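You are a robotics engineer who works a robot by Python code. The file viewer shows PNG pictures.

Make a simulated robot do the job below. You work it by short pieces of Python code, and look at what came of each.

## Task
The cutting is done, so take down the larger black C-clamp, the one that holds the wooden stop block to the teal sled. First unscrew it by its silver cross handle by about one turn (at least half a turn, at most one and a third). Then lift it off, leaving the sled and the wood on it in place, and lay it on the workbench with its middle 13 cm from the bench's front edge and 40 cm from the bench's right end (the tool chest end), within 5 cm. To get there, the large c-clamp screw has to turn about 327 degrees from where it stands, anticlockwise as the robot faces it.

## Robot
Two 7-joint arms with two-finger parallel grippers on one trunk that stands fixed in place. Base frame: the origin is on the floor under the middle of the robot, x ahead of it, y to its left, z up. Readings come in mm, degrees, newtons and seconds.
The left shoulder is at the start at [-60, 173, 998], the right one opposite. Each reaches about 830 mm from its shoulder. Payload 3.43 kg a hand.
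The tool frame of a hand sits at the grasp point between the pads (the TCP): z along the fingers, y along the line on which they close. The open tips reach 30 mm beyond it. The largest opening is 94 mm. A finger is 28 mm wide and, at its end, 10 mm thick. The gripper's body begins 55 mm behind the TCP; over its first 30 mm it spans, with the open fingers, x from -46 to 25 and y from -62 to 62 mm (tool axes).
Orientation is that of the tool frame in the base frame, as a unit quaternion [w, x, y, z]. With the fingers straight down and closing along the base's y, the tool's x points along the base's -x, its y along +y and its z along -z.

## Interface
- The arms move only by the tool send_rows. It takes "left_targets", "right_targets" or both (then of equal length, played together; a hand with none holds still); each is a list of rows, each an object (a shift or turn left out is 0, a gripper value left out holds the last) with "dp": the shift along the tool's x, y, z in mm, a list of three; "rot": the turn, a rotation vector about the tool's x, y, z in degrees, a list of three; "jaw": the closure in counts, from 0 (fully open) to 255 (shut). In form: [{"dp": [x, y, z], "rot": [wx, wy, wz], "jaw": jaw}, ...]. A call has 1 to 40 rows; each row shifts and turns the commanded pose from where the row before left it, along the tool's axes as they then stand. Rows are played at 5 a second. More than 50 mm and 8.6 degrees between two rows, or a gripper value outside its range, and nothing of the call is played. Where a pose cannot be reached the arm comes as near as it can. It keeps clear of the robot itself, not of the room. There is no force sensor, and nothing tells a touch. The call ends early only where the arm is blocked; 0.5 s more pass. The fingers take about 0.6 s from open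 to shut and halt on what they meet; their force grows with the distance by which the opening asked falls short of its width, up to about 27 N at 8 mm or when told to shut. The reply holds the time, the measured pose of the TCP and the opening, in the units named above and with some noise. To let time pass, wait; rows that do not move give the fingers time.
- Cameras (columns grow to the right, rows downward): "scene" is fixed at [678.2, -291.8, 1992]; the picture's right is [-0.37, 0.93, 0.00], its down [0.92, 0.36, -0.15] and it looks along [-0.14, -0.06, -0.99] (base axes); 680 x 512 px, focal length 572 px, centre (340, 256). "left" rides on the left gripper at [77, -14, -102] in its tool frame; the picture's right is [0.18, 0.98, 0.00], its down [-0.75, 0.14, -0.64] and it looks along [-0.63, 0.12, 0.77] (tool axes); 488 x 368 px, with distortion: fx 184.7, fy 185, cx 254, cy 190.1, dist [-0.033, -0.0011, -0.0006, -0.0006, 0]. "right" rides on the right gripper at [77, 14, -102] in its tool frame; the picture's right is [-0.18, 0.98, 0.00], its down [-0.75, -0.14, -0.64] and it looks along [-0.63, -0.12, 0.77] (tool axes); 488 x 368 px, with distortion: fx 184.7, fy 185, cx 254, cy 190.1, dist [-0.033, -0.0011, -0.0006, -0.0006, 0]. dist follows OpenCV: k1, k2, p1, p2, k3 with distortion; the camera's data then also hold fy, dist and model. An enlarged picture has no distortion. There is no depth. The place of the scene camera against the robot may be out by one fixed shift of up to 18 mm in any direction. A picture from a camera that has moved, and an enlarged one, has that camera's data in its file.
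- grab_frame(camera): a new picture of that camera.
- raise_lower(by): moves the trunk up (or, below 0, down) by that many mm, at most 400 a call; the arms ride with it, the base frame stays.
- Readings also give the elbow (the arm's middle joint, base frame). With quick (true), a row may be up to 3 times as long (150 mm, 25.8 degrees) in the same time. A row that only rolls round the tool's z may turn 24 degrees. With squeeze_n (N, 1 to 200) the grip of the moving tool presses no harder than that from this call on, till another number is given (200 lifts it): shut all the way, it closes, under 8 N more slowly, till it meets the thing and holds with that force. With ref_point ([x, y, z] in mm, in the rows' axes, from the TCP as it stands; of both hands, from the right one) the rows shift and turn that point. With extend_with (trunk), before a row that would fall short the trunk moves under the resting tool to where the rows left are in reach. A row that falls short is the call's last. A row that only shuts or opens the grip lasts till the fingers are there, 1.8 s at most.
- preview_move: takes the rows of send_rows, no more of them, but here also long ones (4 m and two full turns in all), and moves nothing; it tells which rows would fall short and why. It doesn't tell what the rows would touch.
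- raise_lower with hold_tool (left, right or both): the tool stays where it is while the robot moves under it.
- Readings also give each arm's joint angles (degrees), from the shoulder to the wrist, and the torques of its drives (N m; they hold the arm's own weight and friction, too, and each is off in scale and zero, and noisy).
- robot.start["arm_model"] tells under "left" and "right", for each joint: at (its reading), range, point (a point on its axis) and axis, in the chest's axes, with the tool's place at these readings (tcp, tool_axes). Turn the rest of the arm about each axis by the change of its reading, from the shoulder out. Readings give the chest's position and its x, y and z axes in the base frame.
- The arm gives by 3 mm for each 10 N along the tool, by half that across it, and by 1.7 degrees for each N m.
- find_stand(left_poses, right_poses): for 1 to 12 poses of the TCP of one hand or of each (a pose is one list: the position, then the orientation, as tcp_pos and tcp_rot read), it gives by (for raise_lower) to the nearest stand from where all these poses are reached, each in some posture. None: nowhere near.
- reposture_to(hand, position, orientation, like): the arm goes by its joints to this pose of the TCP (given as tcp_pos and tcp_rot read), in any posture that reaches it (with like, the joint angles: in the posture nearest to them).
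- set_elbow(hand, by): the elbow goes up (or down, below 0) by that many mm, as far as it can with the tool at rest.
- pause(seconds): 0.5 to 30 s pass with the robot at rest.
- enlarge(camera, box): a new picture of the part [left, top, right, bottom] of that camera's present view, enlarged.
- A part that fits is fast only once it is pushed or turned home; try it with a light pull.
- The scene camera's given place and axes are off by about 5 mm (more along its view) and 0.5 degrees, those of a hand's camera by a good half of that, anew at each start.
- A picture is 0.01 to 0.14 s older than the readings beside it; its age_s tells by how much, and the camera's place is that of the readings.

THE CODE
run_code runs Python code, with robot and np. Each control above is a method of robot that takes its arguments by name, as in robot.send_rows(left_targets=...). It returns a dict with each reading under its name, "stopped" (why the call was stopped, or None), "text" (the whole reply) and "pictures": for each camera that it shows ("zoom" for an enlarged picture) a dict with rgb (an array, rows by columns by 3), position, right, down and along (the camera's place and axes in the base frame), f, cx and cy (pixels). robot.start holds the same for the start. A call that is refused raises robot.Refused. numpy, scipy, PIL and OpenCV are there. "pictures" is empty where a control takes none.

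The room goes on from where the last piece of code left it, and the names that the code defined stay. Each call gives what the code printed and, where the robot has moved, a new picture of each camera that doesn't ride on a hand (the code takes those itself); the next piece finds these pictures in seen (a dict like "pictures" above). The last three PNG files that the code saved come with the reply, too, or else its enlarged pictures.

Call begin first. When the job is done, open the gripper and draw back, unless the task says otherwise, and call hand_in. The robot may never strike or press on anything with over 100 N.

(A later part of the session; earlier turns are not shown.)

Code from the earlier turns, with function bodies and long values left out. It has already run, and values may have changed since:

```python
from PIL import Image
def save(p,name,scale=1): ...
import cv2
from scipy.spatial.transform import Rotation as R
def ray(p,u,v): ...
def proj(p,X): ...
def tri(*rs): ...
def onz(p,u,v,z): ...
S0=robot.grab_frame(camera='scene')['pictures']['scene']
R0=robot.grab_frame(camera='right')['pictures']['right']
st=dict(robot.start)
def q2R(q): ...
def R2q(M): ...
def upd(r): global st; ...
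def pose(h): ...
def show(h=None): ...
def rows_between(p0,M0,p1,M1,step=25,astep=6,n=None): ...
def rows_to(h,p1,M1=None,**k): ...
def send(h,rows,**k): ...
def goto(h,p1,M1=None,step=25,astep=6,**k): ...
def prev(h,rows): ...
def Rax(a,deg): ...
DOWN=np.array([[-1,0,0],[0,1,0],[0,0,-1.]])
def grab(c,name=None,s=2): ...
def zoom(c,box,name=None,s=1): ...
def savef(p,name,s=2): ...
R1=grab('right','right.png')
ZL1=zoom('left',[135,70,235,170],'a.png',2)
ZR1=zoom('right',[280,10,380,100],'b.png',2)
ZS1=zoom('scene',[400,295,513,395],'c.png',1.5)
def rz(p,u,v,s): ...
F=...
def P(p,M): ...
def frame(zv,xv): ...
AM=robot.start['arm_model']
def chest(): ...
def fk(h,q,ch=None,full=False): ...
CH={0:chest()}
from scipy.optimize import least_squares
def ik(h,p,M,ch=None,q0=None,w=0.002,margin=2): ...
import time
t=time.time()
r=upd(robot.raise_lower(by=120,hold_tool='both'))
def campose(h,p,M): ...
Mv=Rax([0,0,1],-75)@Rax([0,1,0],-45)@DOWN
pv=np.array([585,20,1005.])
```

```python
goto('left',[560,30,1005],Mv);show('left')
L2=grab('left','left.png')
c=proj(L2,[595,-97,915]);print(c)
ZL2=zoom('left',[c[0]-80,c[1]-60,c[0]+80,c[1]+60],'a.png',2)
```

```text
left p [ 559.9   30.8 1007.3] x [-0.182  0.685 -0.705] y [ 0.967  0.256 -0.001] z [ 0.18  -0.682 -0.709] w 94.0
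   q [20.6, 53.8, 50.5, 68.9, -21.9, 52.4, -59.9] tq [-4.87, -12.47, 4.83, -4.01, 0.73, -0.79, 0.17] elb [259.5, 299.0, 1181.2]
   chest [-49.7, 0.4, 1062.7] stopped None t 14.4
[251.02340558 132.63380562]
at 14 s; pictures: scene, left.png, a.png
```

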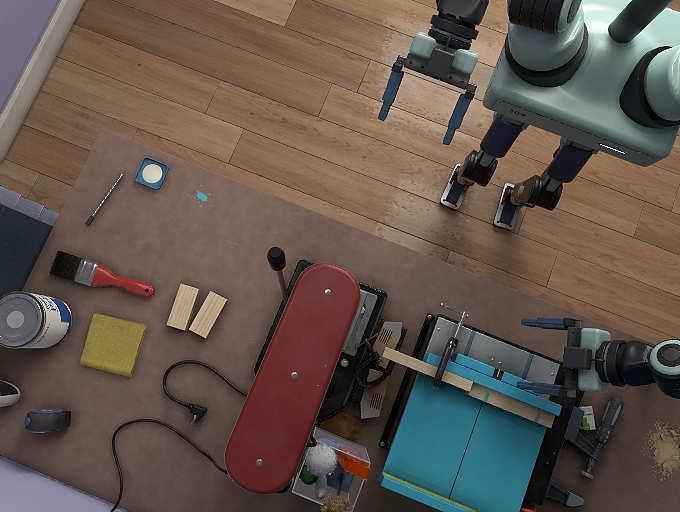

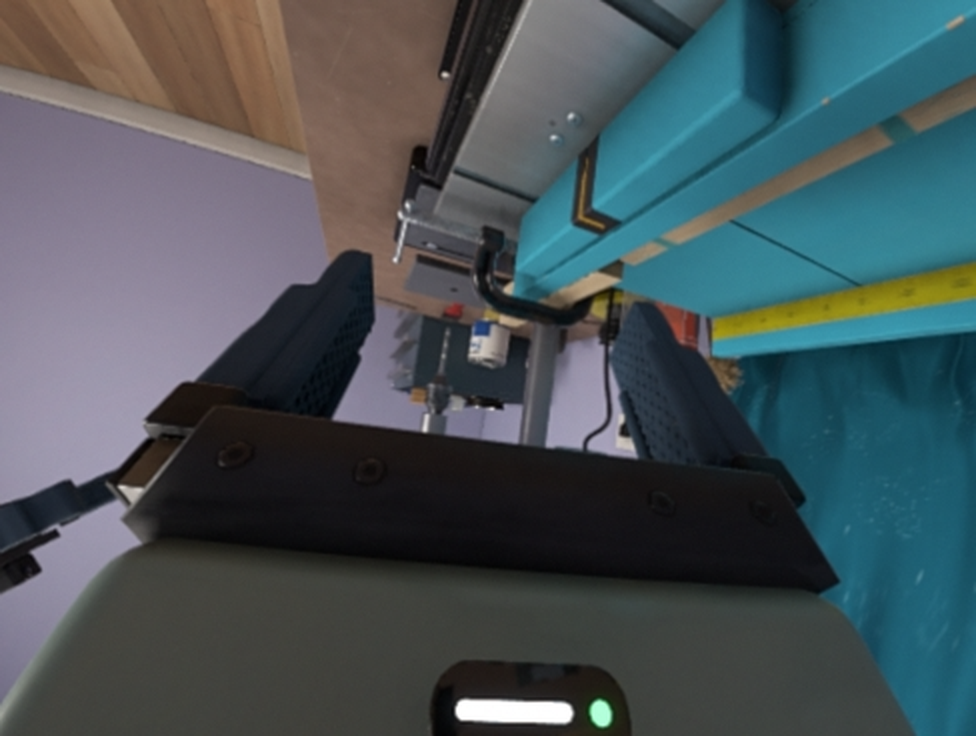

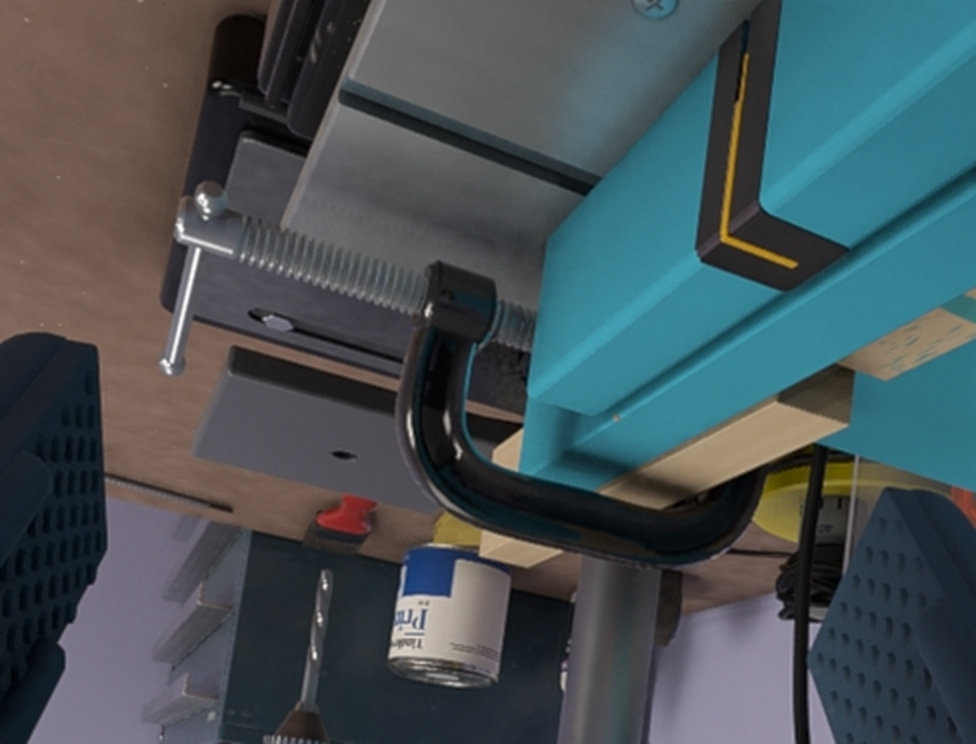

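```python
def projN(p,X):
    d=X-p['position'];x=d@p['right'];y=d@p['down'];z=d@p['along'];x=x/z;y=y/z
    if p.get('dist') is not None:
        k1,k2,p1,p2,k3=p['dist'];r2=x*x+y*y;s=1+k1*r2+k2*r2*r2+k3*r2**3
        x,y=x*s+2*p1*x*y+p2*(r2+2*x*x),y*s+p1*(r2+2*y*y)+2*p2*x*y
    return p['f']*x+p['cx'],p.get('fy',p['f'])*y+p['cy']
def rect(p,o,ua,va,ur,vr,name,s=5,g=10,gamma=0.7):
    us=np.arange(ur[0],ur[1],1/s);vs=np.arange(vr[1],vr[0],-1/s)
    U,V=np.meshgrid(us,vs);X=np.array(o,float)+U[...,None]*np.array(ua,float)+V[...,None]*np.array(va,float)
    a,b=projN(p,X)
    im=cv2.remap(p['rgb'].astype(np.uint8),a.astype(np.float32),b.astype(np.float32),cv2.INTER_CUBIC)
    im=(255*(im/255.)**gamma).astype(np.uint8);ov=im.copy()
    for u in range(int(np.ceil(ur[0]/g)*g),int(ur[1]),g):
        x=int((u-ur[0])*s);cv2.line(ov,(x,0),(x,im.shape[0]),(255,255,0),1)
    for v in range(int(np.ceil(vr[0]/g)*g),int(vr[1]),g):
        y=int((vr[1]-v)*s);cv2.line(ov,(0,y),(im.shape[1],y),(255,255,0),1)
    im=cv2.addWeighted(im,.7,ov,.3,0)
    for u in range(int(np.ceil(ur[0]/g)*g),int(ur[1]),g): cv2.putText(im,str(u),(int((u-ur[0])*s)+2,12),0,.4,(255,255,0),1)
    for v in range(int(np.ceil(vr[0]/g)*g),int(vr[1]),g): cv2.putText(im,str(v),(2,int((vr[1]-v)*s)-2),0,.4,(255,255,0),1)
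    Image.fromarray(im).save(name)
for k,c in {'longball':(172,365),'shortball':(209,197),'chip2':(617,418),'tablecorner':(290,230)}.items():
    a,b,_=F[k];print(k,tri(rz(ZL1,*a,2),rz(ZR1,*b,2),rz(ZL2,*c,2)),tri(rz(ZL1,*a,2),rz(ZL2,*c,2)))
rect(ZL2,[0,-97,0],[1,0,0],[0,0,1],[505,695],[865,985],'a.png')
```

```text
longball (array([ 525.6, -142.1,  919. ]), [1.9, 3.7, 4.1]) (array([ 525.5, -144. ,  916.3]), [2.3, 2.3])
shortball (array([526.3, -87.9, 902.2]), [2.2, 3.8, 5.2]) (array([525.8, -89. , 899.7]), [3.4, 3.4])
chip2 (array([621.5, -77.3, 926.2]), [1.6, 2.5, 3.0]) (array([622.6, -78.8, 924. ]), [1.8, 1.8])
tablecorner (array([ 549.1, -133.2,  881.9]), [4.0, 5.4, 7.1]) (array([ 549.7, -136.8,  876.9]), [4.6, 4.6])
at 14 s; pictures: a.png
```

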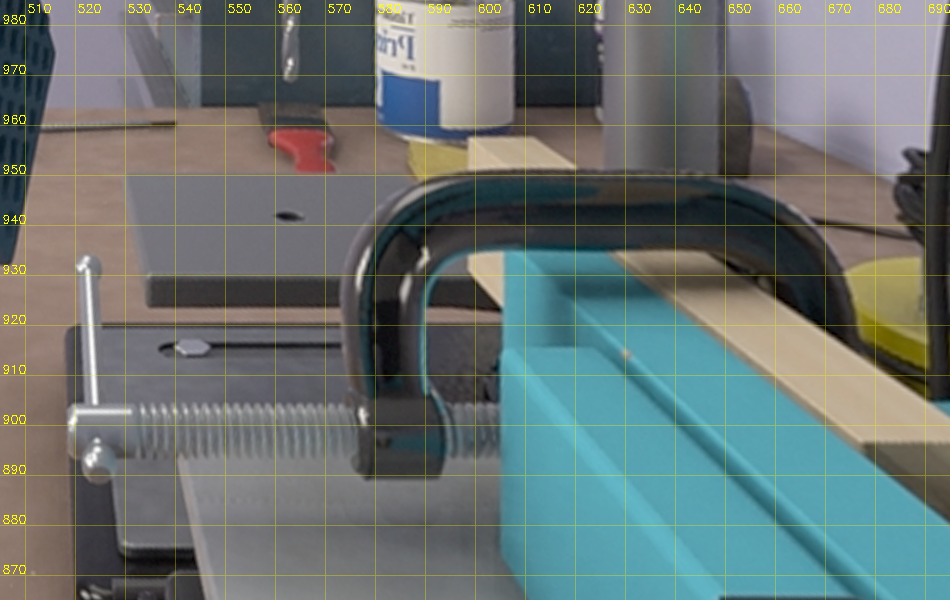

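```python
VIEWS={}
def addview(name,cam,p): VIEWS[name]=dict(cam=cam,p=p,pts={})
HOR=Rax([0,1,0],-90)@DOWN
print(HOR.round(2))
def Mroll(a): return HOR@Rax([0,0,1],a)
pa=np.array([440,-97,904.])
for a in [73,0,-107]: print(a,ik('right',pa,Mroll(a)),ik('right',np.array([503,-97,904.]),Mroll(a)))
p0,M0=pose('right')
rows=rows_between(p0,M0,pa,Mroll(73))
rows+=rows_between(pa,Mroll(73),pa,Mroll(-17),astep=20)+rows_between(pa,Mroll(-17),pa,Mroll(-107),astep=20)
print(len(rows));prev('right',rows)
```

```text
[[-0.  0.  1.]
 [ 0.  1.  0.]
 [-1.  0. -0.]]
73 (array([ -12.8,   58.1,   -7.4,  134. ,    8.1, -104.6,   60.8]), 0.0) (array([ 13.3,  59.8,  19. , 122.2,  -5.6, -92.7,  36.5]), 0.0)
0 (array([  -6.3,   57.7,   -1.2,  134. ,    4.6, -105.3,  -18.2]), 0.0) (array([ -5.8,  57.2,  -1.5, 122.2,   3.7, -93. , -18.9]), 0.0)
-107 (array([ -27.6,   61.5,  -21.7,  134. ,   16.1, -101.7, -105.1]), 0.0) (array([ -22.1,   59.8,  -19.1,  122.2,   11.5,  -91. , -110.9]), 0.0)
24
right hand would fall short: row 3, 4, 5, 6, 7, 8, 9, 10, 11, 12, 13, 14, 15, 16, 17, 18, 19, 20, 21, 22, 23, 24 (row 3: joint 4 at its end (1 is at the shoulder); short by 18.0 mm and 4.0 degrees; another posture of the arm reaches the last pose; with extend_with the robot looks for a place from which the rows are in reach)
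at 14 s; pictures: scene
```

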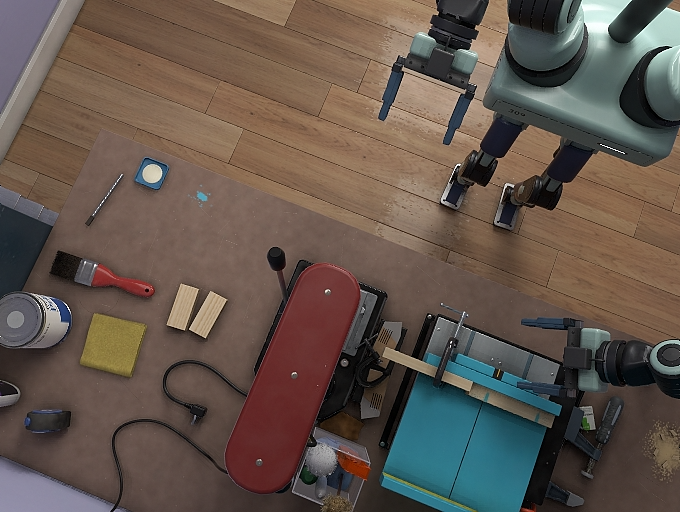

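```python
def path(h,wps,step=25,astep=6):
    p0,M0=pose(h);rows=[]
    for p1,M1 in wps:
        p1=np.array(p1,float);M1=M0 if M1 is None else M1
        rv=np.degrees(R.from_matrix(M0.T@M1).as_rotvec())
        rows+=rows_between(p0,M0,p1,M1,step=step,astep=astep);p0,M0=p1,M1
    return rows
pa=np.array([455,-97,904.])
w1=(np.array([430,-200,1060.]),Rax([0,1,0],-55)@DOWN)
rows=path('right',[w1,(pa,Mroll(0))],step=30,astep=7)
rr=rows+rows_between(pa,Mroll(0),pa,Mroll(73),astep=20)+rows_between(pa,Mroll(73),pa,Mroll(-17),astep=20)+rows_between(pa,Mroll(-17),pa,Mroll(-107),astep=20)
print(len(rr));prev('right',rr)
```

```text
28
every row is in reach
at 14 s; pictures: scene
```

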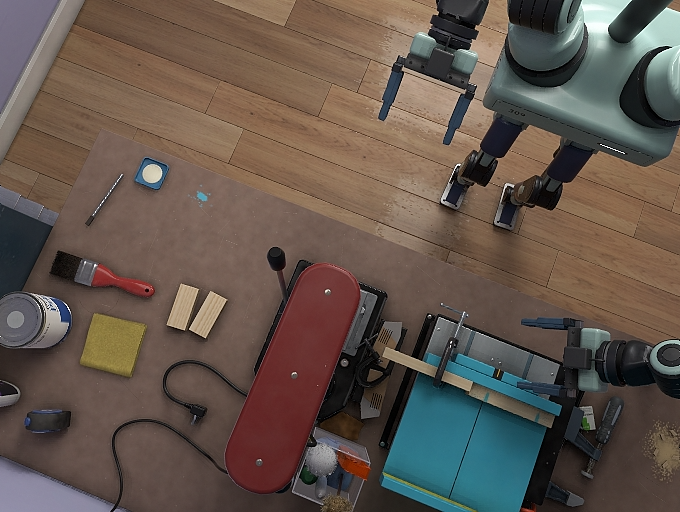

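```python
send('right',rows);show('right')
R3=grab('right','right.png')
def zoomat(cam,X,half,name=None,s=2):
    p=grab(cam);c=proj(p,X)
    return zoom(cam,[c[0]-half*4/3,c[1]-half,c[0]+half*4/3,c[1]+half],name,s)
ZR3=zoomat('right',[535,-110,904],55,'a.png')
```

```text
right p [452.4 -97.4 903.7] x [ 0.003  0.003 -1.   ] y [0.006 1.    0.003] z [ 1.    -0.006  0.003] w 94.2
   q [127.6, -78.0, 133.3, 131.7, 29.2, -87.6, 29.9] tq [-4.76, 11.33, -3.85, -0.43, 0.59, -1.13, -0.01] elb [207.4, 37.4, 1168.0]
   chest [-49.0, -0.7, 1064.4] stopped None t 18.0
at 18 s; pictures: scene, right.png, a.png
```

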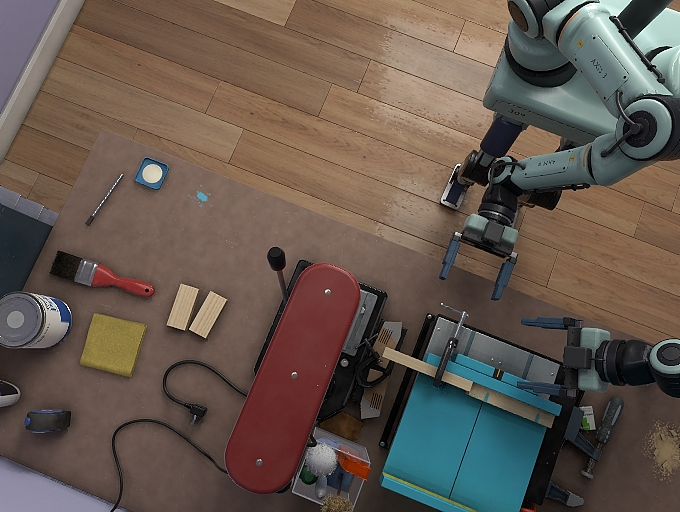

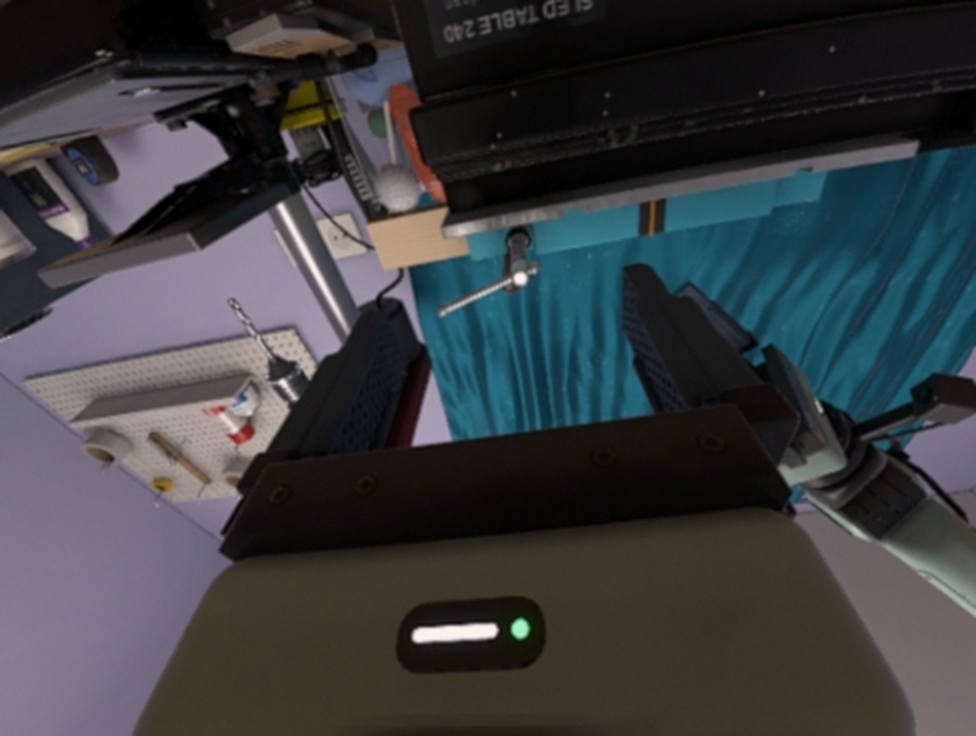

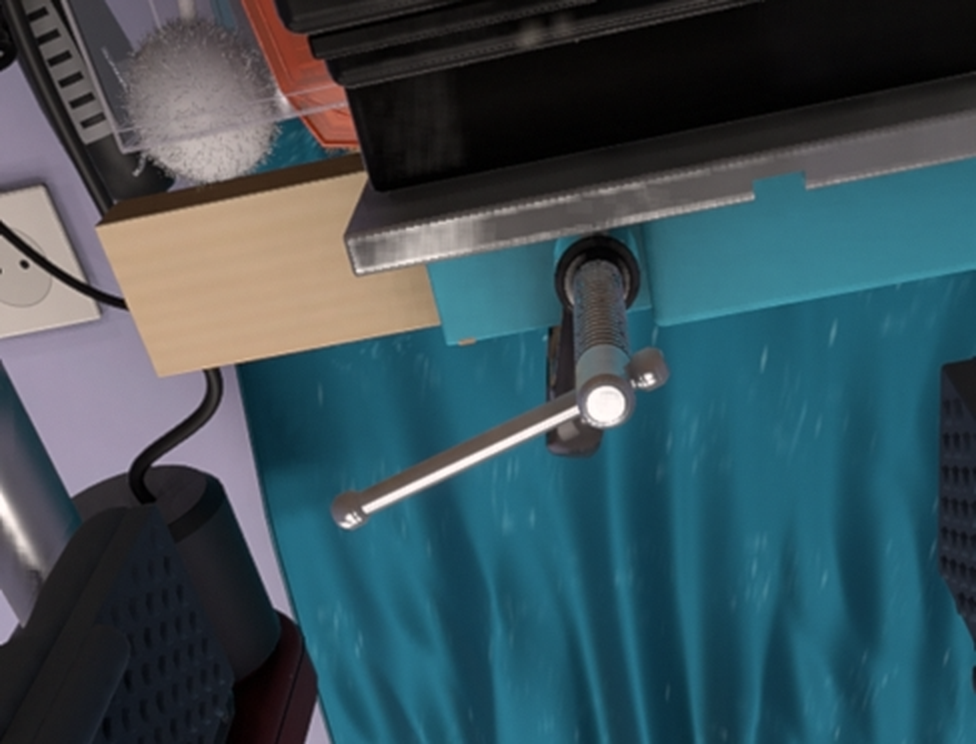

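```python
def roll(h,deg,step=20,**k):
    n=int(np.ceil(abs(deg)/step));return send(h,[{'rot':[0,0,deg/n]} for i in range(n)],**k)
roll('right',80);show('right')
ZR4=zoomat('right',[535,-110,904],55,'a.png')
roll('right',-170);show('right')
ZR5=zoomat('right',[535,-110,904],55,'b.png')
roll('right',-85);show('right')
ZR6=zoomat('right',[535,-110,904],55,'c.png')
```

```text
right p [453.3 -96.3 904.7] x [ 0.003  0.985 -0.17 ] y [0.003 0.17  0.985] z [ 1.    -0.003 -0.003] w 94.2
   q [127.2, -78.0, 133.1, 131.6, 29.2, -87.0, 110.0] tq [-5.44, 11.99, -3.76, -0.02, 0.71, -0.98, -0.04] elb [204.1, 36.3, 1169.9]
   chest [-48.8, -0.7, 1064.3] stopped None t 19.4
right p [453.4 -97.7 905.6] x [ 0.002 -1.     0.002] y [ 0.    -0.002 -1.   ] z [ 1.     0.002 -0.   ] w 94.2
   q [122.4, -83.6, 127.8, 131.6, 30.9, -83.2, -53.0] tq [-4.8, 11.74, -4.52, -0.17, 0.82, -1.04, -0.09] elb [182.1, 64.6, 1149.8]
   chest [-49.3, -0.7, 1063.9] stopped None t 21.7
right p [453.  -96.8 905.8] x [-0.001 -0.083  0.997] y [ 0.001 -0.997 -0.083] z [1.    0.001 0.001] w 94.2
   q [122.2, -83.7, 127.9, 131.6, 31.2, -83.0, -138.0] tq [-4.56, 11.38, -4.79, -0.28, 0.79, -1.05, -0.1] elb [182.3, 62.8, 1149.7]
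   chest [-49.4, -0.3, 1064.4] stopped None t 23.3
at 23 s; pictures: scene, a.png, b.png, c.png
```

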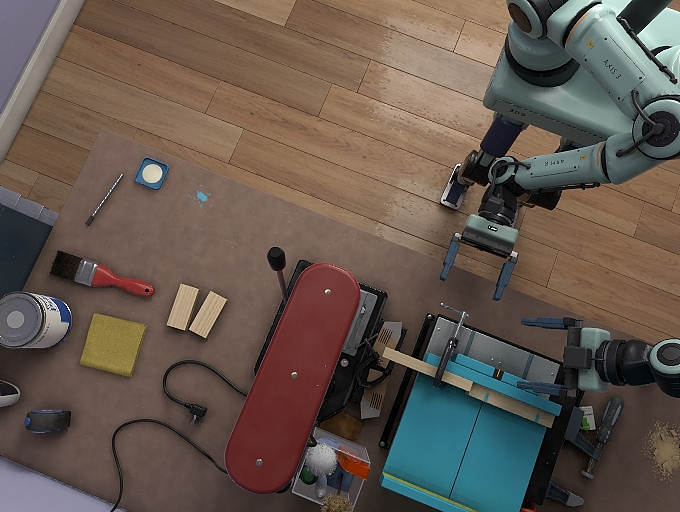

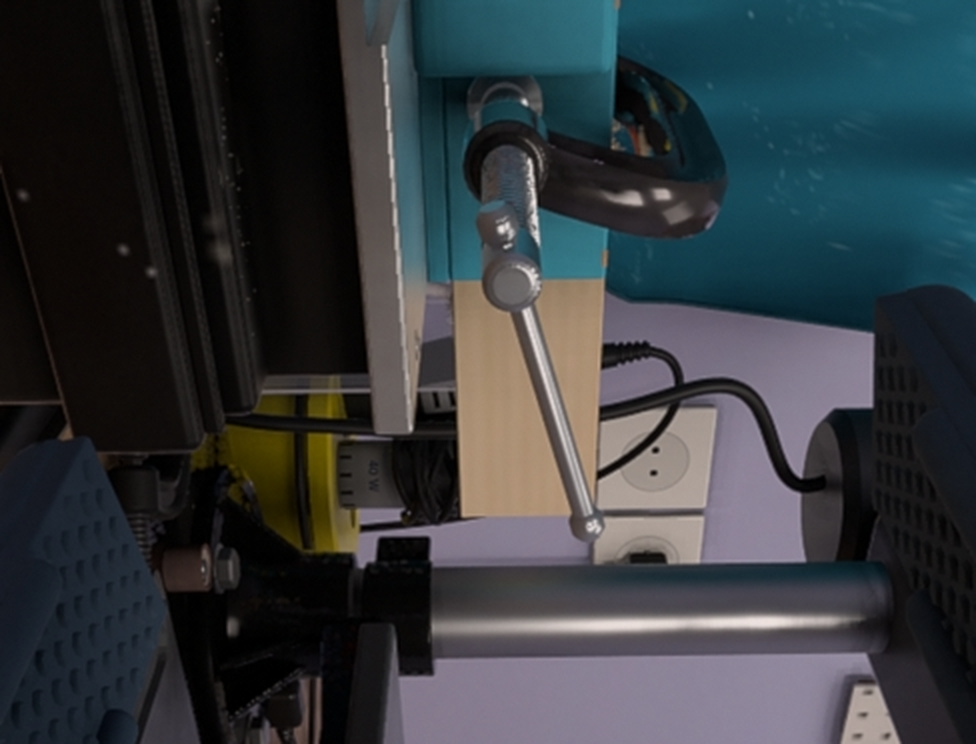

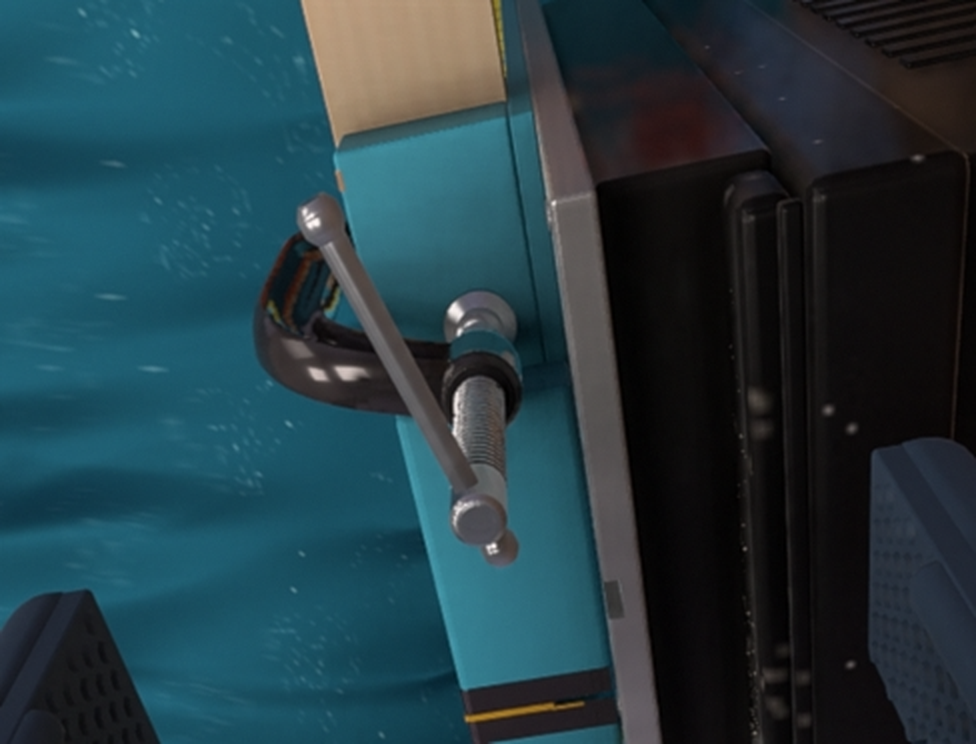

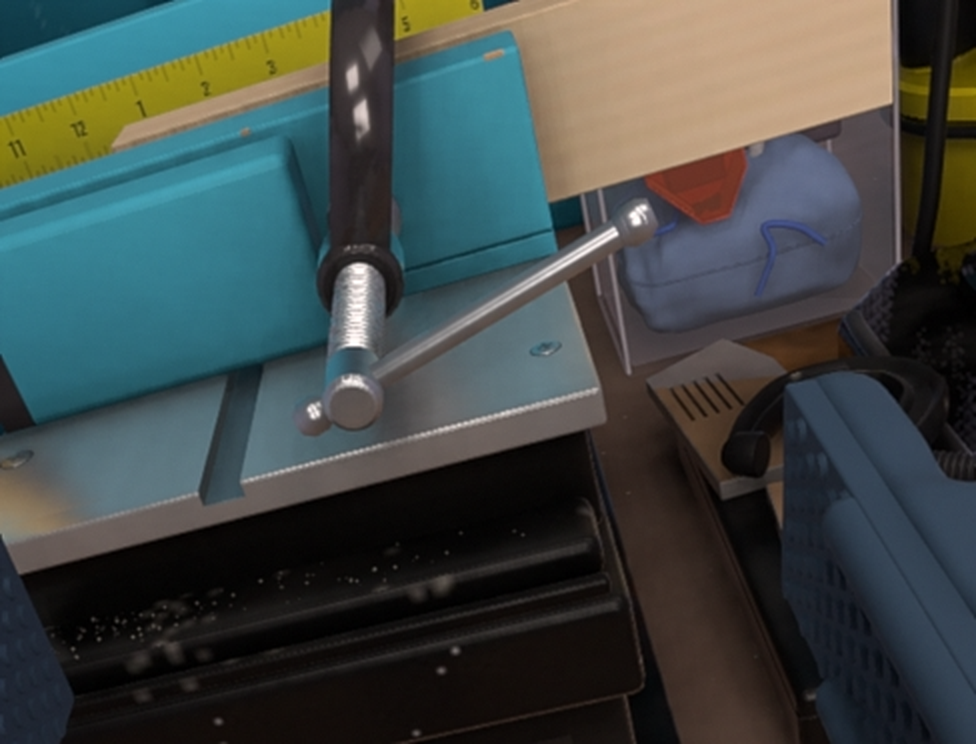

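```python
OBS={}
def obs(name,cam,p,s,pts):
    OBS[name]=dict(cam=cam,p=p,pts={k:((v[0]+.5)/s-.5,(v[1]+.5)/s-.5) for k,v in pts.items() if v is not None})
obs('ZL1','left',ZL1,2,{k:v[0] for k,v in F.items()})
obs('ZR1','right',ZR1,2,{**{k:v[1] for k,v in F.items()},'chip1':(460,494)})
obs('ZS1','scene',ZS1,1.5,{**{k:v[2] for k,v in F.items() if k!='blockcorner_far'},'chip1':(322,453)})
obs('ZL2','left',ZL2,2,{'longball':(172,365),'shortball':(209,197),'chip2':(617,418)})
obs('ZR3','right',ZR3,2,dict(longball=(350,511),shortball=(647,370),bossend=(606,400),nutfront=(598,275),tablecorner=(356,275),tcb=(345,238),chip1=(467,342),blocktop_near_end=(159,376),blockbot_near_end=(98,224)))
obs('ZR4','right',ZR4,2,dict(longball=(587,524),shortball=(497,222),bossend=(511,283),nutfront=(505,163),tablecorner=(413,433),tcb=(374,433),chip1=(606,258),blocktop_near_end=(598,515),blockbot_near_end=(461,516),d1=(123,249),d2=(151,272)))
obs('ZR5','right',ZR5,2,dict(longball=(321,219),shortball=(500,548),bossend=(478,519),nutfront=(482,392),tablecorner=(553,200),tcb=(597,193),chip1=(341,182),d1=(852,428),d2=(828,410)))
obs('ZR6','right',ZR6,2,dict(longball=(635,222),shortball=(313,417),bossend=(353,402),nutfront=(360,280),tablecorner=(601,388),tcb=(606,422),chip1=(494,54),chip2=(245,132),tablescrew=(545,349),blockbot_near_end=(892,104),d1=(441,670),d2=(455,651),screw2=(16,460)))
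obs('S0','scene',S0,1,dict(corner=(102.5,128.5),tape=(152,173.5),paint=(202,196.5)))
obs('R0','right',R0,2,dict(corner=(159,341),tape=(242,353),paint=(303,344)))
obs('R1','right',R1,2,dict(paint=(80,15)))
CAL={c:np.zeros(6) for c in ['left','right','scene']}
def corr(p,c):
    q=dict(p);B=np.column_stack([p['right'],p['down'],p['along']])
    B2=B@R.from_rotvec(np.radians(c[3:])).as_matrix()
    q['position']=np.array(p['position'])+B@c[:3];q['right'],q['down'],q['along']=B2.T
    return q
def bundle(verbose=True):
    global PT,CAL,VN
    names=sorted({k for o in OBS.values() for k in o['pts'] if sum(k in oo['pts'] for oo in OBS.values())>1})
    vs=list(OBS)
    X0=np.array([tri(*[ray(o['p'],*o['pts'][k]) for o in OBS.values() if k in o['pts']])[0] for k in names])
    cams=['left','right','scene'];sig={'left':[2,2,2,.3,.3,.3],'right':[2,2,2,.3,.3,.3],'scene':[10,10,10,.5,.5,.5]}
    def un(x): return x[:18].reshape(3,6),x[18:18+6*len(vs)].reshape(-1,6),x[18+6*len(vs):].reshape(-1,3)
    def f(x,det=False):
        C,V,X=un(x);r=[];D={}
        for i,c in enumerate(cams): r+=list(C[i]/sig[c])
        for j,v in enumerate(vs):
            o=OBS[v];r+=list(V[j]/(np.array([.5,.5,.5,.1,.1,.1]) if o['cam']!='scene' else .01))
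            p=corr(o['p'],C[cams.index(o['cam'])]+V[j])
            for k,uv in o['pts'].items():
                if k in names:
                    e=proj(p,X[names.index(k)])-uv;r+=list(e/(1.0 if p['f']>600 else .6));D[v,k]=e
        return D if det else np.array(r)
    s=least_squares(f,np.concatenate([np.zeros(18+6*len(vs)),X0.ravel()]),loss='soft_l1',max_nfev=40,x_scale='jac')
    C,V,X=un(s.x);CAL={c:C[i] for i,c in enumerate(cams)};PT={k:X[i] for i,k in enumerate(names)};VN={v:V[j] for j,v in enumerate(vs)}
    if verbose:
        for c in cams: print(c,CAL[c].round(2))
        for k in names: print(k,PT[k].round(1))
        for v in vs: print(v,VN[v].round(2))
        print({k:e.round(1) for k,e in f(s.x,True).items() if np.linalg.norm(e)>2.5})
bundle()
```

```text
left [ 2.12  2.95  9.17 -0.05  0.15  0.14]
right [ 0.32  2.18 -2.08  0.08  0.23  0.21]
scene [ 2.9  -4.7  18.73 -0.02  0.44 -0.01]
blockbot_near_end [ 641.1 -205.8  895.1]
blockcorner_far [660.  -39.1 932.4]
blocktop_near_end [ 641.5 -206.3  932.7]
bossend [526.1 -90.8 908.3]
chip1 [ 621.6 -124.3  931. ]
chip2 [621.8 -72.2 931. ]
corner [ 420.5 -948.4  757.3]
d1 [538.9 -89.5 847.1]
d2 [538.7 -93.2 850.8]
longball [ 530.8 -137.   921.7]
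nutfront [581.7 -90.7 908. ]
paint [ 480.5 -681.1  758.2]
screw2 [589.1  -8.5 890.2]
shortball [530.4 -83.3 906.2]
tablecorner [ 550.3 -129.1  889.6]
tablescrew [ 572.5 -121.7  890.1]
tape [ 474.1 -802.3  761.9]
tcb [ 549.9 -128.9  883.2]
ZL1 [ 0.1  -0.15 -0.1   0.04  0.01  0.03]
ZR1 [ 0.    0.18  0.31 -0.11  0.03  0.  ]
ZS1 [ 0. -0.  0.  0.  0.  0.]
ZL2 [-0.    0.29  0.24 -0.05  0.01 -0.02]
ZR3 [ 0.14 -0.13 -0.27  0.01  0.02 -0.01]
ZR4 [-0.11 -0.25  0.29  0.06 -0.06  0.01]
ZR5 [-0.01  0.02  0.02  0.    0.01 -0.03]
ZR6 [ 0.    0.29 -0.48  0.01  0.04  0.03]
S0 [-0.  0.  0. -0.  0. -0.]
R0 [-0.01  0.02 -0.03 -0.01 -0.02 -0.  ]
R1 [ 0.01 -0.02 -0.01  0.01 -0.    0.01]
{}
at 23 s; pictures: none, as the robot has not moved
```

```python
def cc(cam,p): return corr(p,CAL[cam])
AX=np.array([510,-90.8,908.2])
for q1 in [-60,-30,0,20,40,60,80,100]:
    q0=[q1,60,q1,122,0,-90,0]
    q,e=ik('right',AX,Mroll(0),q0=q0,w=np.array([.2,.001,.001,.001,.001,.001,.001]))
    _,_,pts,_=fk('right',q,full=True);print(q,e,pts[3].round(0))
rect(cc('left',ZL2),[0,-91,0],[1,0,0],[0,0,1],[510,700],[870,990],'a.png')
```

```text
[-60.   92.  -62.  120.8  30.3 -69.6  44. ] 0.0 [ 172.   83. 1113.]
[-30.   62.4 -26.7 120.8  15.8 -87.7   2.6] 0.0 [ 259.  -87. 1205.]
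[ -0.   57.6   6.1 120.8   1.6 -92.  -25.3] 0.0 [ 280. -219. 1178.]
[ 20.   63.   28.  120.8  -8.6 -90.8 -44.7] 0.0 [ 274. -296. 1124.]
[ 40.   78.7  50.8 120.8 -20.7 -84.1 -70.1] 0.0 [ 242. -362. 1020.]
[  58.1  116.    76.6  120.8  -31.7  -63.7 -111.2] 0.0 [ 146. -334.  834.]
[  58.1  116.    76.6  120.8  -31.7  -63.6 -111.2] 0.3 [ 146. -334.  834.]
[  58.2  116.    76.6  120.8  -31.7  -63.5 -111.2] 0.5 [ 146. -334.  834.]
at 23 s; pictures: a.png
```

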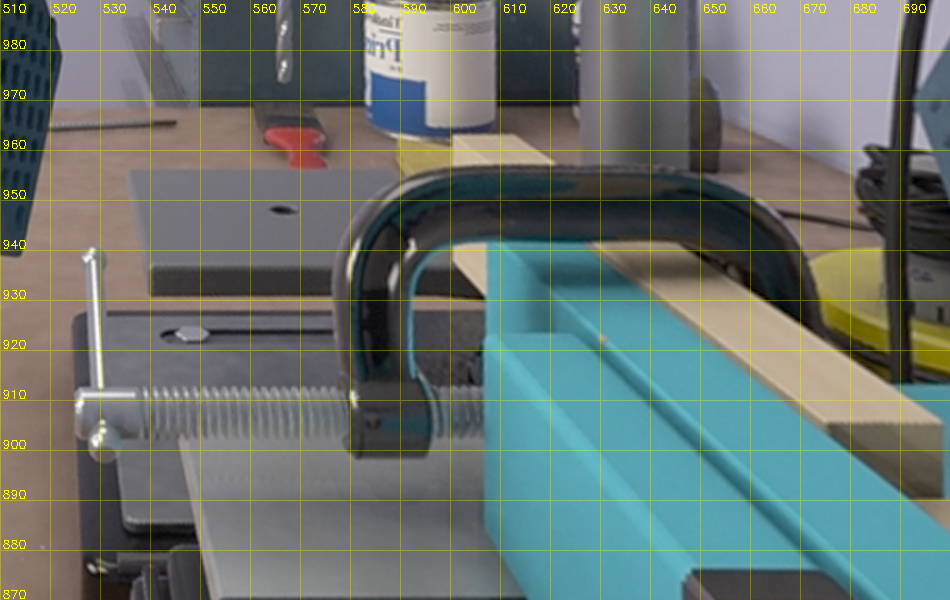

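```python
def cv(name): return corr(OBS[name]['p'],CAL[OBS[name]['cam']]+VN[name])
ims=[]
for n in ['ZR3','ZR6','ZR4','ZR5']:
    rect(cv(n),[585,0,0],[0,-1,0],[0,0,1],[60,130],[885,970],'t.png',s=6,gamma=.6);ims.append(np.array(Image.open('t.png')))
Image.fromarray(np.vstack([np.hstack(ims[:2]),np.hstack(ims[2:])])).save('a.png')
rect(cv('ZS1'),[0,0,954],[1,0,0],[0,1,0],[510,700],[-150,-30],'b.png')
```

```text
at 23 s; pictures: t.png, a.png, b.png
```

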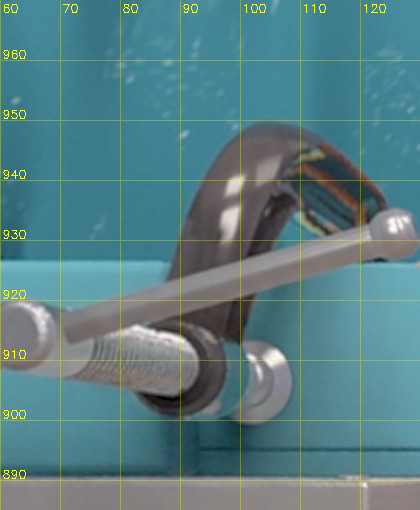

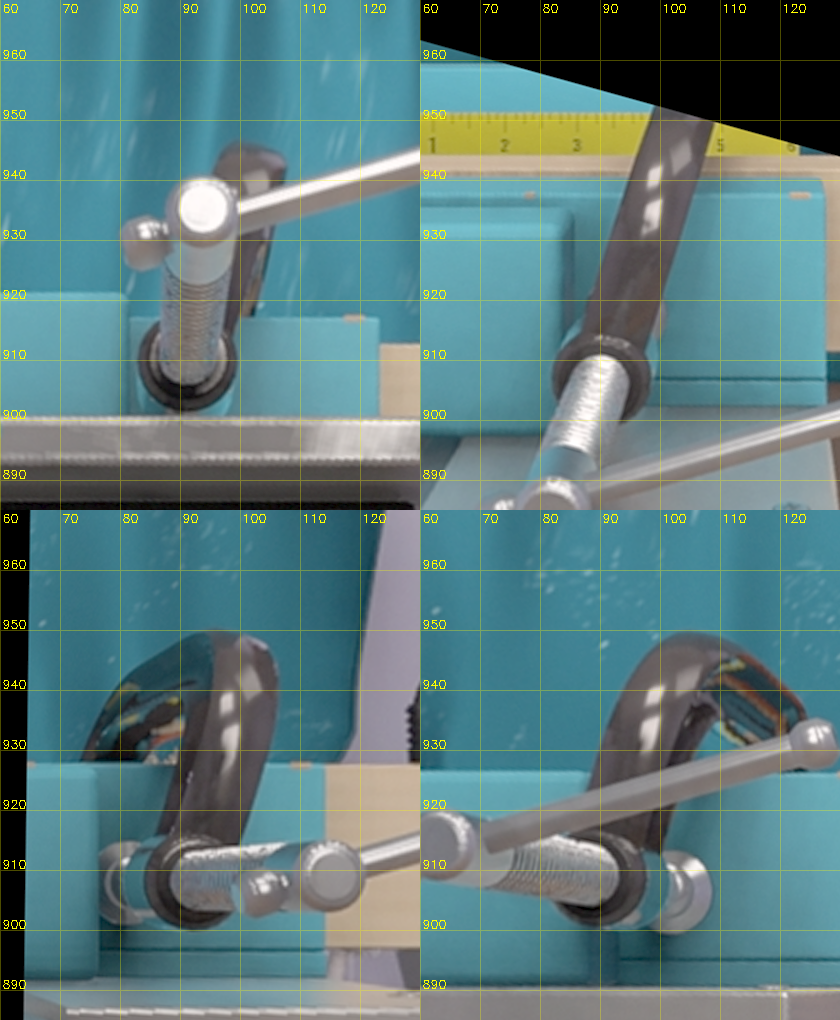

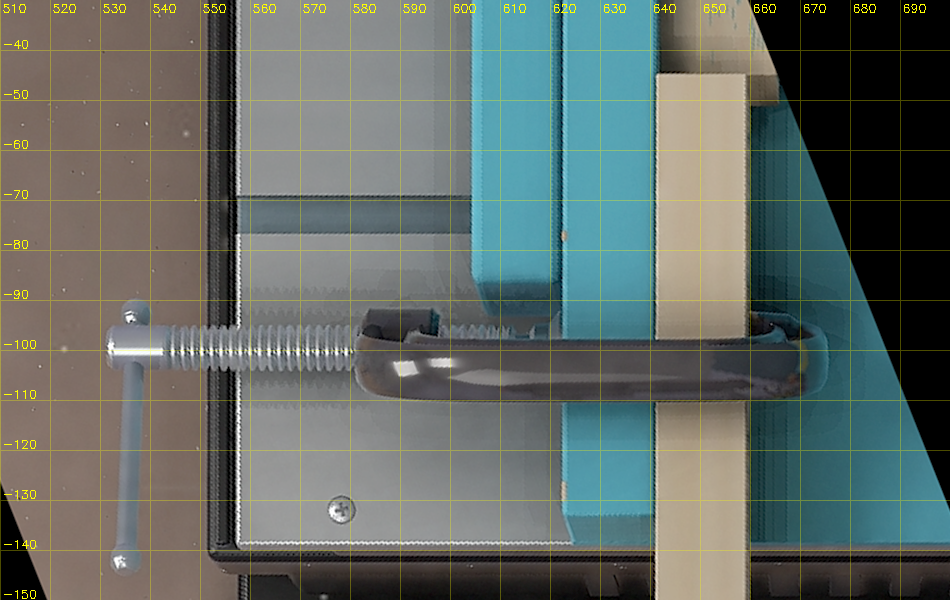

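```python
roll('right',175)
Msafe=Rax([0,1,0],-20)@DOWN
rows=path('right',[([400,-120,920],Rax([0,1,0],-70)@DOWN),([330,-220,930],Msafe)])
r=prev('right',rows)
```

```text
right hand would fall short: row 4, 5, 6, 7, 8, 9, 10 (row 4: joint 4 at its end (1 is at the shoulder); short by 3.0 mm and 1.0 degrees; another posture of the arm reaches the last pose; with extend_with the robot looks for a place from which the rows are in reach)
at 26 s; pictures: scene
```

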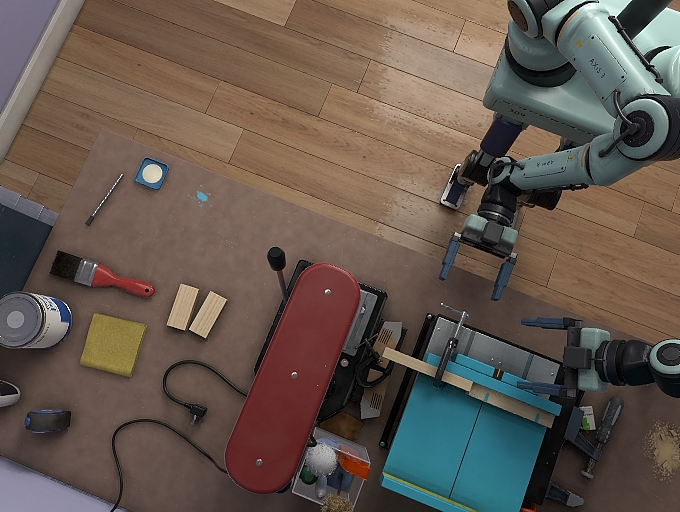

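```python
show('right')
rows=path('right',[([430,-110,920],Rax([0,1,0],-60)@DOWN),([350,-150,950],Rax([0,1,0],-10)@DOWN)])
r=prev('right',rows)
pS=np.array([350,-150,950.]);MS=Rax([0,1,0],-10)@DOWN
qa,e=ik('right',pS,MS);qb,e2=ik('right',pS,MS,q0=[10,50,20,120,0,0,0]);print(qa,e,qb,e2)
for s in np.linspace(0,1,7):
    p,M,pts,_=fk('right',qa+(qb-qa)*s,full=True);print(p.round(0),pts[3].round(0))
```

```text
right p [454.1 -97.  905.4] x [ 0.001  0.003 -1.   ] y [-0.     1.     0.003] z [ 1.    -0.     0.001] w 94.2
   q [128.0, -77.2, 133.4, 131.5, 28.4, -87.7, 29.3] tq [-5.59, 11.57, -3.6, -0.57, 0.62, -0.98, -0.09] elb [208.8, 32.6, 1174.8]
   chest [-49.2, -0.5, 1064.4] stopped None t 25.6
every row is in reach
[117.6 -25.9 118.6 125.8   3.6  28.5   0.7] 0.0 [ -7.5  14.5   3.4 125.8 -40.9  36.1  41.1] 0.0
[ 350. -150.  950.] [ 101. -154. 1363.]
[ 360. -160. 1013.] [  50. -178. 1379.]
[ 360. -170. 1047.] [  21. -216. 1381.]
[ 360. -174. 1050.] [  19. -256. 1374.]
[ 359. -170. 1026.] [  41. -283. 1362.]
[ 356. -159.  988.] [  78. -286. 1351.]
[ 350. -150.  950.] [ 114. -262. 1345.]
at 26 s; pictures: scene
```

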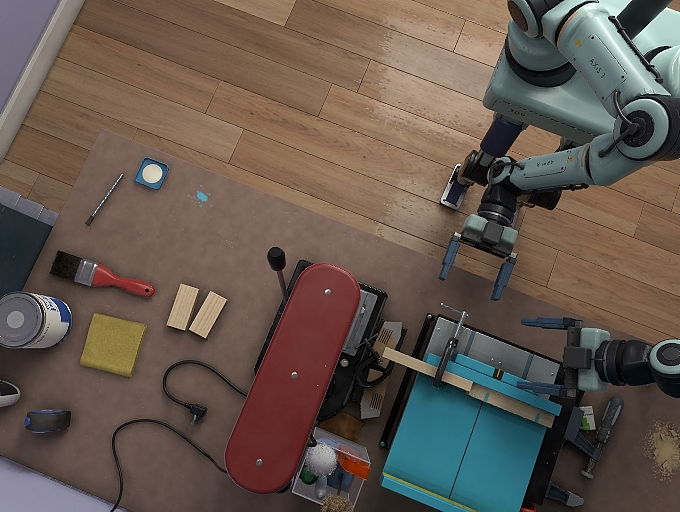

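```python
send('right',rows);show('right')
pS2=np.array([360,-150,900.]);MS2=Rax([0,1,0],-25)@DOWN
qb,e2=ik('right',pS2,MS2,q0=[20,50,30,120,0,0,0],w=np.array([.2,.001,.001,.001,.001,.001,.001]));print(qb,e2)
qa=np.array(st['right_joint angles'])
for s in np.linspace(0,1,7):
    p,M,pts,_=fk('right',qa+(qb-qa)*s,full=True);print(p.round(0),pts[3].round(0))
```

```text
right p [ 349.1 -150.2  949.2] x [-0.985 -0.001 -0.171] y [ 0.001  1.    -0.006] z [ 0.171 -0.006 -0.985] w 94.2
   q [125.7, -21.0, 129.6, 125.8, -11.1, 29.2, 14.1] tq [-3.55, 4.7, 0.8, -4.88, 0.06, -0.15, -0.04] elb [104.6, -183.5, 1361.1]
   chest [-49.3, 0.0, 1063.1] stopped None t 29.1
[ 20.   22.2  30.5 136.9  79.1 -31.9 -85.3] 0.0
[ 349. -150.  949.] [ 103. -185. 1361.]
[ 380. -126. 1007.] [  61. -208. 1373.]
[ 403. -121. 1054.] [  37. -245. 1372.]
[ 418. -131. 1068.] [  37. -283. 1361.]
[ 422. -142. 1038.] [  60. -311. 1344.]
[ 406. -146.  974.] [  99. -320. 1325.]
[ 360. -150.  900.] [ 145. -304. 1308.]
at 29 s; pictures: scene
```

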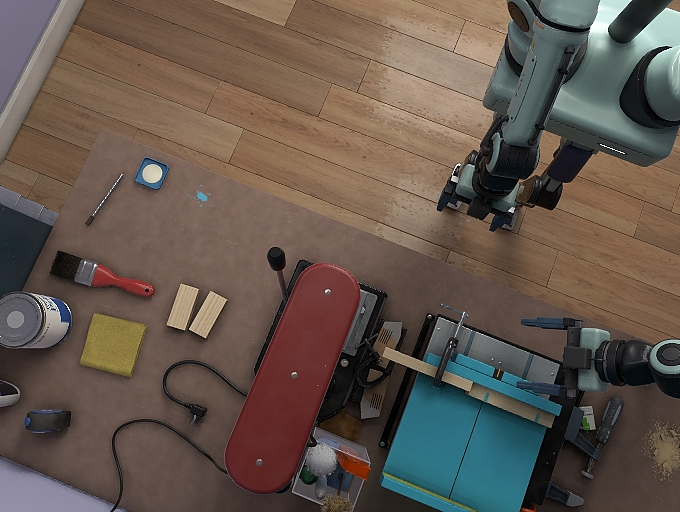

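```python
pS2=np.array([400,-150,860.]);MS2=Rax([0,1,0],-40)@DOWN
qb,e2=ik('right',pS2,MS2,q0=[20,50,30,120,0,-40,0],w=np.array([.2,.001,.001,.001,.001,.001,.001]));print(qb,e2)
for s in np.linspace(0,1,7):
    p,M,pts,_=fk('right',qa+(qb-qa)*s,full=True);print(p.round(0),pts[3].round(0))
```

```text
[ 20.   34.8  25.2 137.5  36.3 -44.9 -51.8] 0.0
[ 349. -150.  949.] [ 103. -185. 1361.]
[ 388. -141. 1014.] [  57. -220. 1373.]
[ 414. -146. 1058.] [  37. -269. 1366.]
[ 433. -157. 1062.] [  47. -315. 1345.]
[ 443. -161. 1019.] [  84. -344. 1317.]
[ 434. -153.  943.] [ 140. -345. 1286.]
[ 399. -150.  860.] [ 197. -312. 1259.]
at 29 s; pictures: none, as the robot has not moved
```

```python
r=upd(robot.reposture_to(hand='right',position=[float(x) for x in pS2],orientation=R2q(MS2),like=[float(x) for x in qb]));show('right')
# left grip pose
LEAN=16.3
U=np.array([0,-np.sin(np.radians(LEAN)),np.cos(np.radians(LEAN))]);N=np.array([0,np.cos(np.radians(LEAN)),np.sin(np.radians(LEAN))]);EX=np.array([1.,0,0])
def fp(x,h,n=0): return np.array([x,-90.8,908.2])+h*U+n*N
rect(cv('ZL2'),fp(0,0,5),[1,0,0],U,[515,695],[-20,80],'a.png',s=5.5)
tL=35
zl=np.sin(np.radians(tL))*EX-np.cos(np.radians(tL))*U
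ML=frame(zl,U);print(ML.round(3))
pL=fp(603,31)-30*zl
for q7 in [-130,130]:print(ik('left',pL,ML,q0=[-30,60,0,60,-50,40,q7]))
```

```text
right p [ 401.  -149.6  860.3] x [-0.763  0.003 -0.646] y [ 0.004  1.    -0.001] z [ 0.646 -0.003 -0.763] w 94.2
   q [21.8, 35.5, 27.4, 137.5, 36.7, -46.1, -53.0] tq [-4.0, -11.99, 3.85, -1.18, -0.51, -0.52, -0.03] elb [200.0, -317.0, 1255.0]
   chest [-49.5, 0.1, 1062.9] stopped None t 32.8
[[ 0.819  0.     0.574]
 [-0.161 -0.96   0.23 ]
 [ 0.551 -0.281 -0.786]]
(array([ -37.9,   68. ,   -6.6,   50.8,  -53.6,   57.1, -126.8]), 0.0)
(array([ -59.9,  107.6, -119.1,   62.9,   90. ,   65.5,  170. ]), 21.8)
at 33 s; pictures: scene, a.png
```

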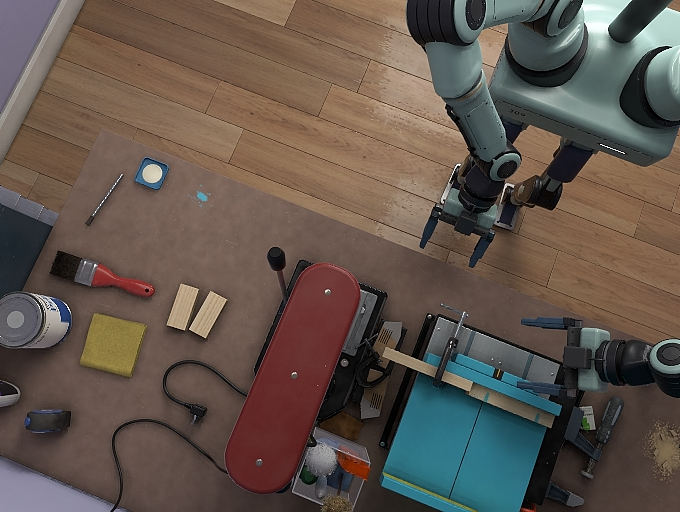

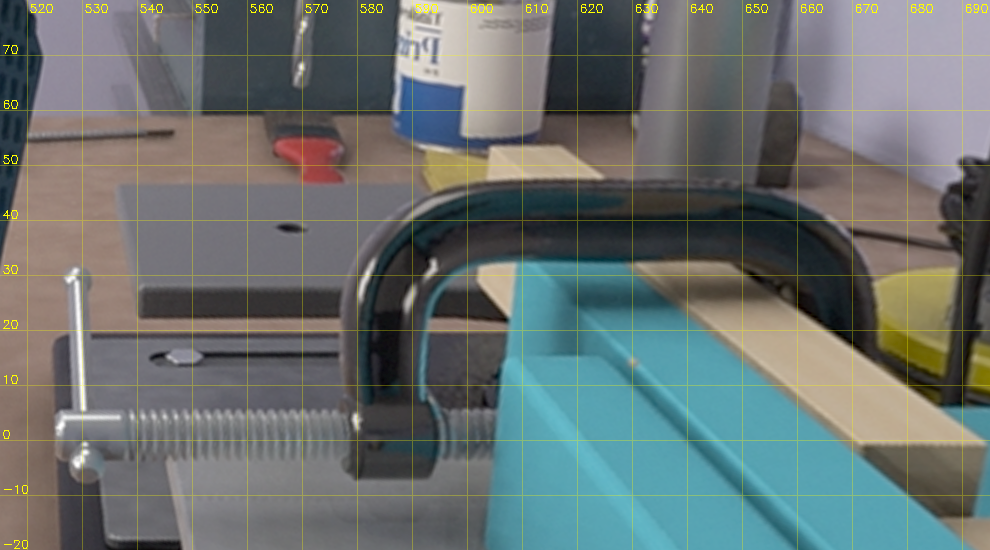

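```python
pL=fp(599.5,25.5)-30*zl
pre=pL-70*zl
print(pL,pre)
def track(h,rows,q=None,p0=None,M0=None,every=3):
    if p0 is None: p0,M0=pose(h)
    q=np.array(st[h+'_joint angles']) if q is None else q
    for i,r in enumerate(rows):
        p0=p0+M0@np.array(r.get('dp',[0,0,0]),float);M0=M0@R.from_rotvec(np.radians(r.get('rot',[0,0,0]))).as_matrix()
        q,e=ik(h,p0,M0,q0=q,w=.01)
        if i%every==0 or i==len(rows)-1: print(i,p0.round(0),M0[:,2].round(2),q,e,fk(h,q,full=True)[2][3].round(0))
    return q
Mmid=frame([0.4,0,-1],[0,1,0])
rows=path('left',[([520,0,1040],Mmid),(pre,ML)],step=25,astep=7)
track('left',rows)
prev('left',rows+rows_between(pre,ML,pL,ML)+rows_between(pL,ML,pL+60*U,ML))
```

```text
[ 582.29270691 -104.85426233  956.26182896] [ 542.14235636 -120.94787192 1011.29768165]
0 [ 555.   27. 1011.] [ 0.2  -0.61 -0.77] [ 17.9  50.7  48.1  71.3 -26.   51.8 -56.6] 0.0 [ 250.  290. 1198.]
3 [ 540.   15. 1024.] [ 0.26 -0.36 -0.9 ] [  6.8  43.9  39.   75.6 -38.2  53.5 -48. ] 0.0 [ 238.  253. 1242.]
6 [ 525.    4. 1036.] [ 0.34 -0.09 -0.94] [ -5.5  41.   31.   78.5 -51.7  59.2 -39.7] 0.0 [ 227.  212. 1269.]
9 [ 523.  -16. 1036.] [ 0.37  0.05 -0.93] [-12.5  44.2  28.7  75.7 -59.3  65.8 -47.6] 0.0 [ 232.  179. 1265.]
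12 [ 527.  -40. 1030.] [ 0.4   0.12 -0.91] [-16.8  49.1  28.3  70.9 -64.2  70.3 -63.3] 0.0 [ 242.  151. 1251.]
15 [ 532.  -65. 1025.] [ 0.44  0.18 -0.88] [-20.9  53.5  27.6  66.8 -69.2  73.1 -79.2] 0.0 [ 247.  123. 1239.]
18 [ 536.  -89. 1019.] [ 0.49  0.22 -0.84] [-24.5  57.4  26.7  63.6 -74.   74.3 -95.3] 0.0 [ 248.   98. 1227.]
21 [ 541. -113. 1013.] [ 0.55  0.23 -0.8 ] [ -27.4   60.8   25.8   61.2  -78.6   74.  -111.5] 0.0 [ 248.   77. 1216.]
22 [ 542. -121. 1011.] [ 0.57  0.23 -0.79] [ -28.2   61.8   25.5   60.6  -80.1   73.6 -116.9] 0.0 [ 248.   71. 1213.]
every row is in reach
at 33 s; pictures: scene
```

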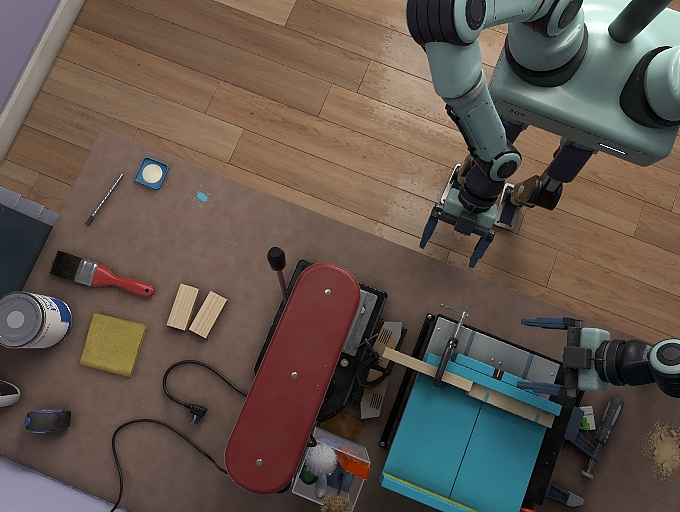

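```python
rows[0]['jaw']=135
send('left',rows);show('left')
L3=grab('left','left.png')
ZL3=zoomat('left',[615,-98,930],50,'a.png')
```

```text
left p [ 543.7 -119.9 1010.9] x [ 0.821 -0.162  0.547] y [-0.    -0.959 -0.284] z [ 0.571  0.233 -0.787] w 44.5
   q [-28.6, 61.9, 24.4, 60.0, -79.3, 73.0, -117.5] tq [-4.71, -13.2, 2.74, -5.83, -1.03, -0.2, 0.08] elb [249.2, 71.6, 1213.1]
   chest [-49.8, 0.1, 1062.7] stopped None t 38.0
at 38 s; pictures: scene, left.png, a.png
```

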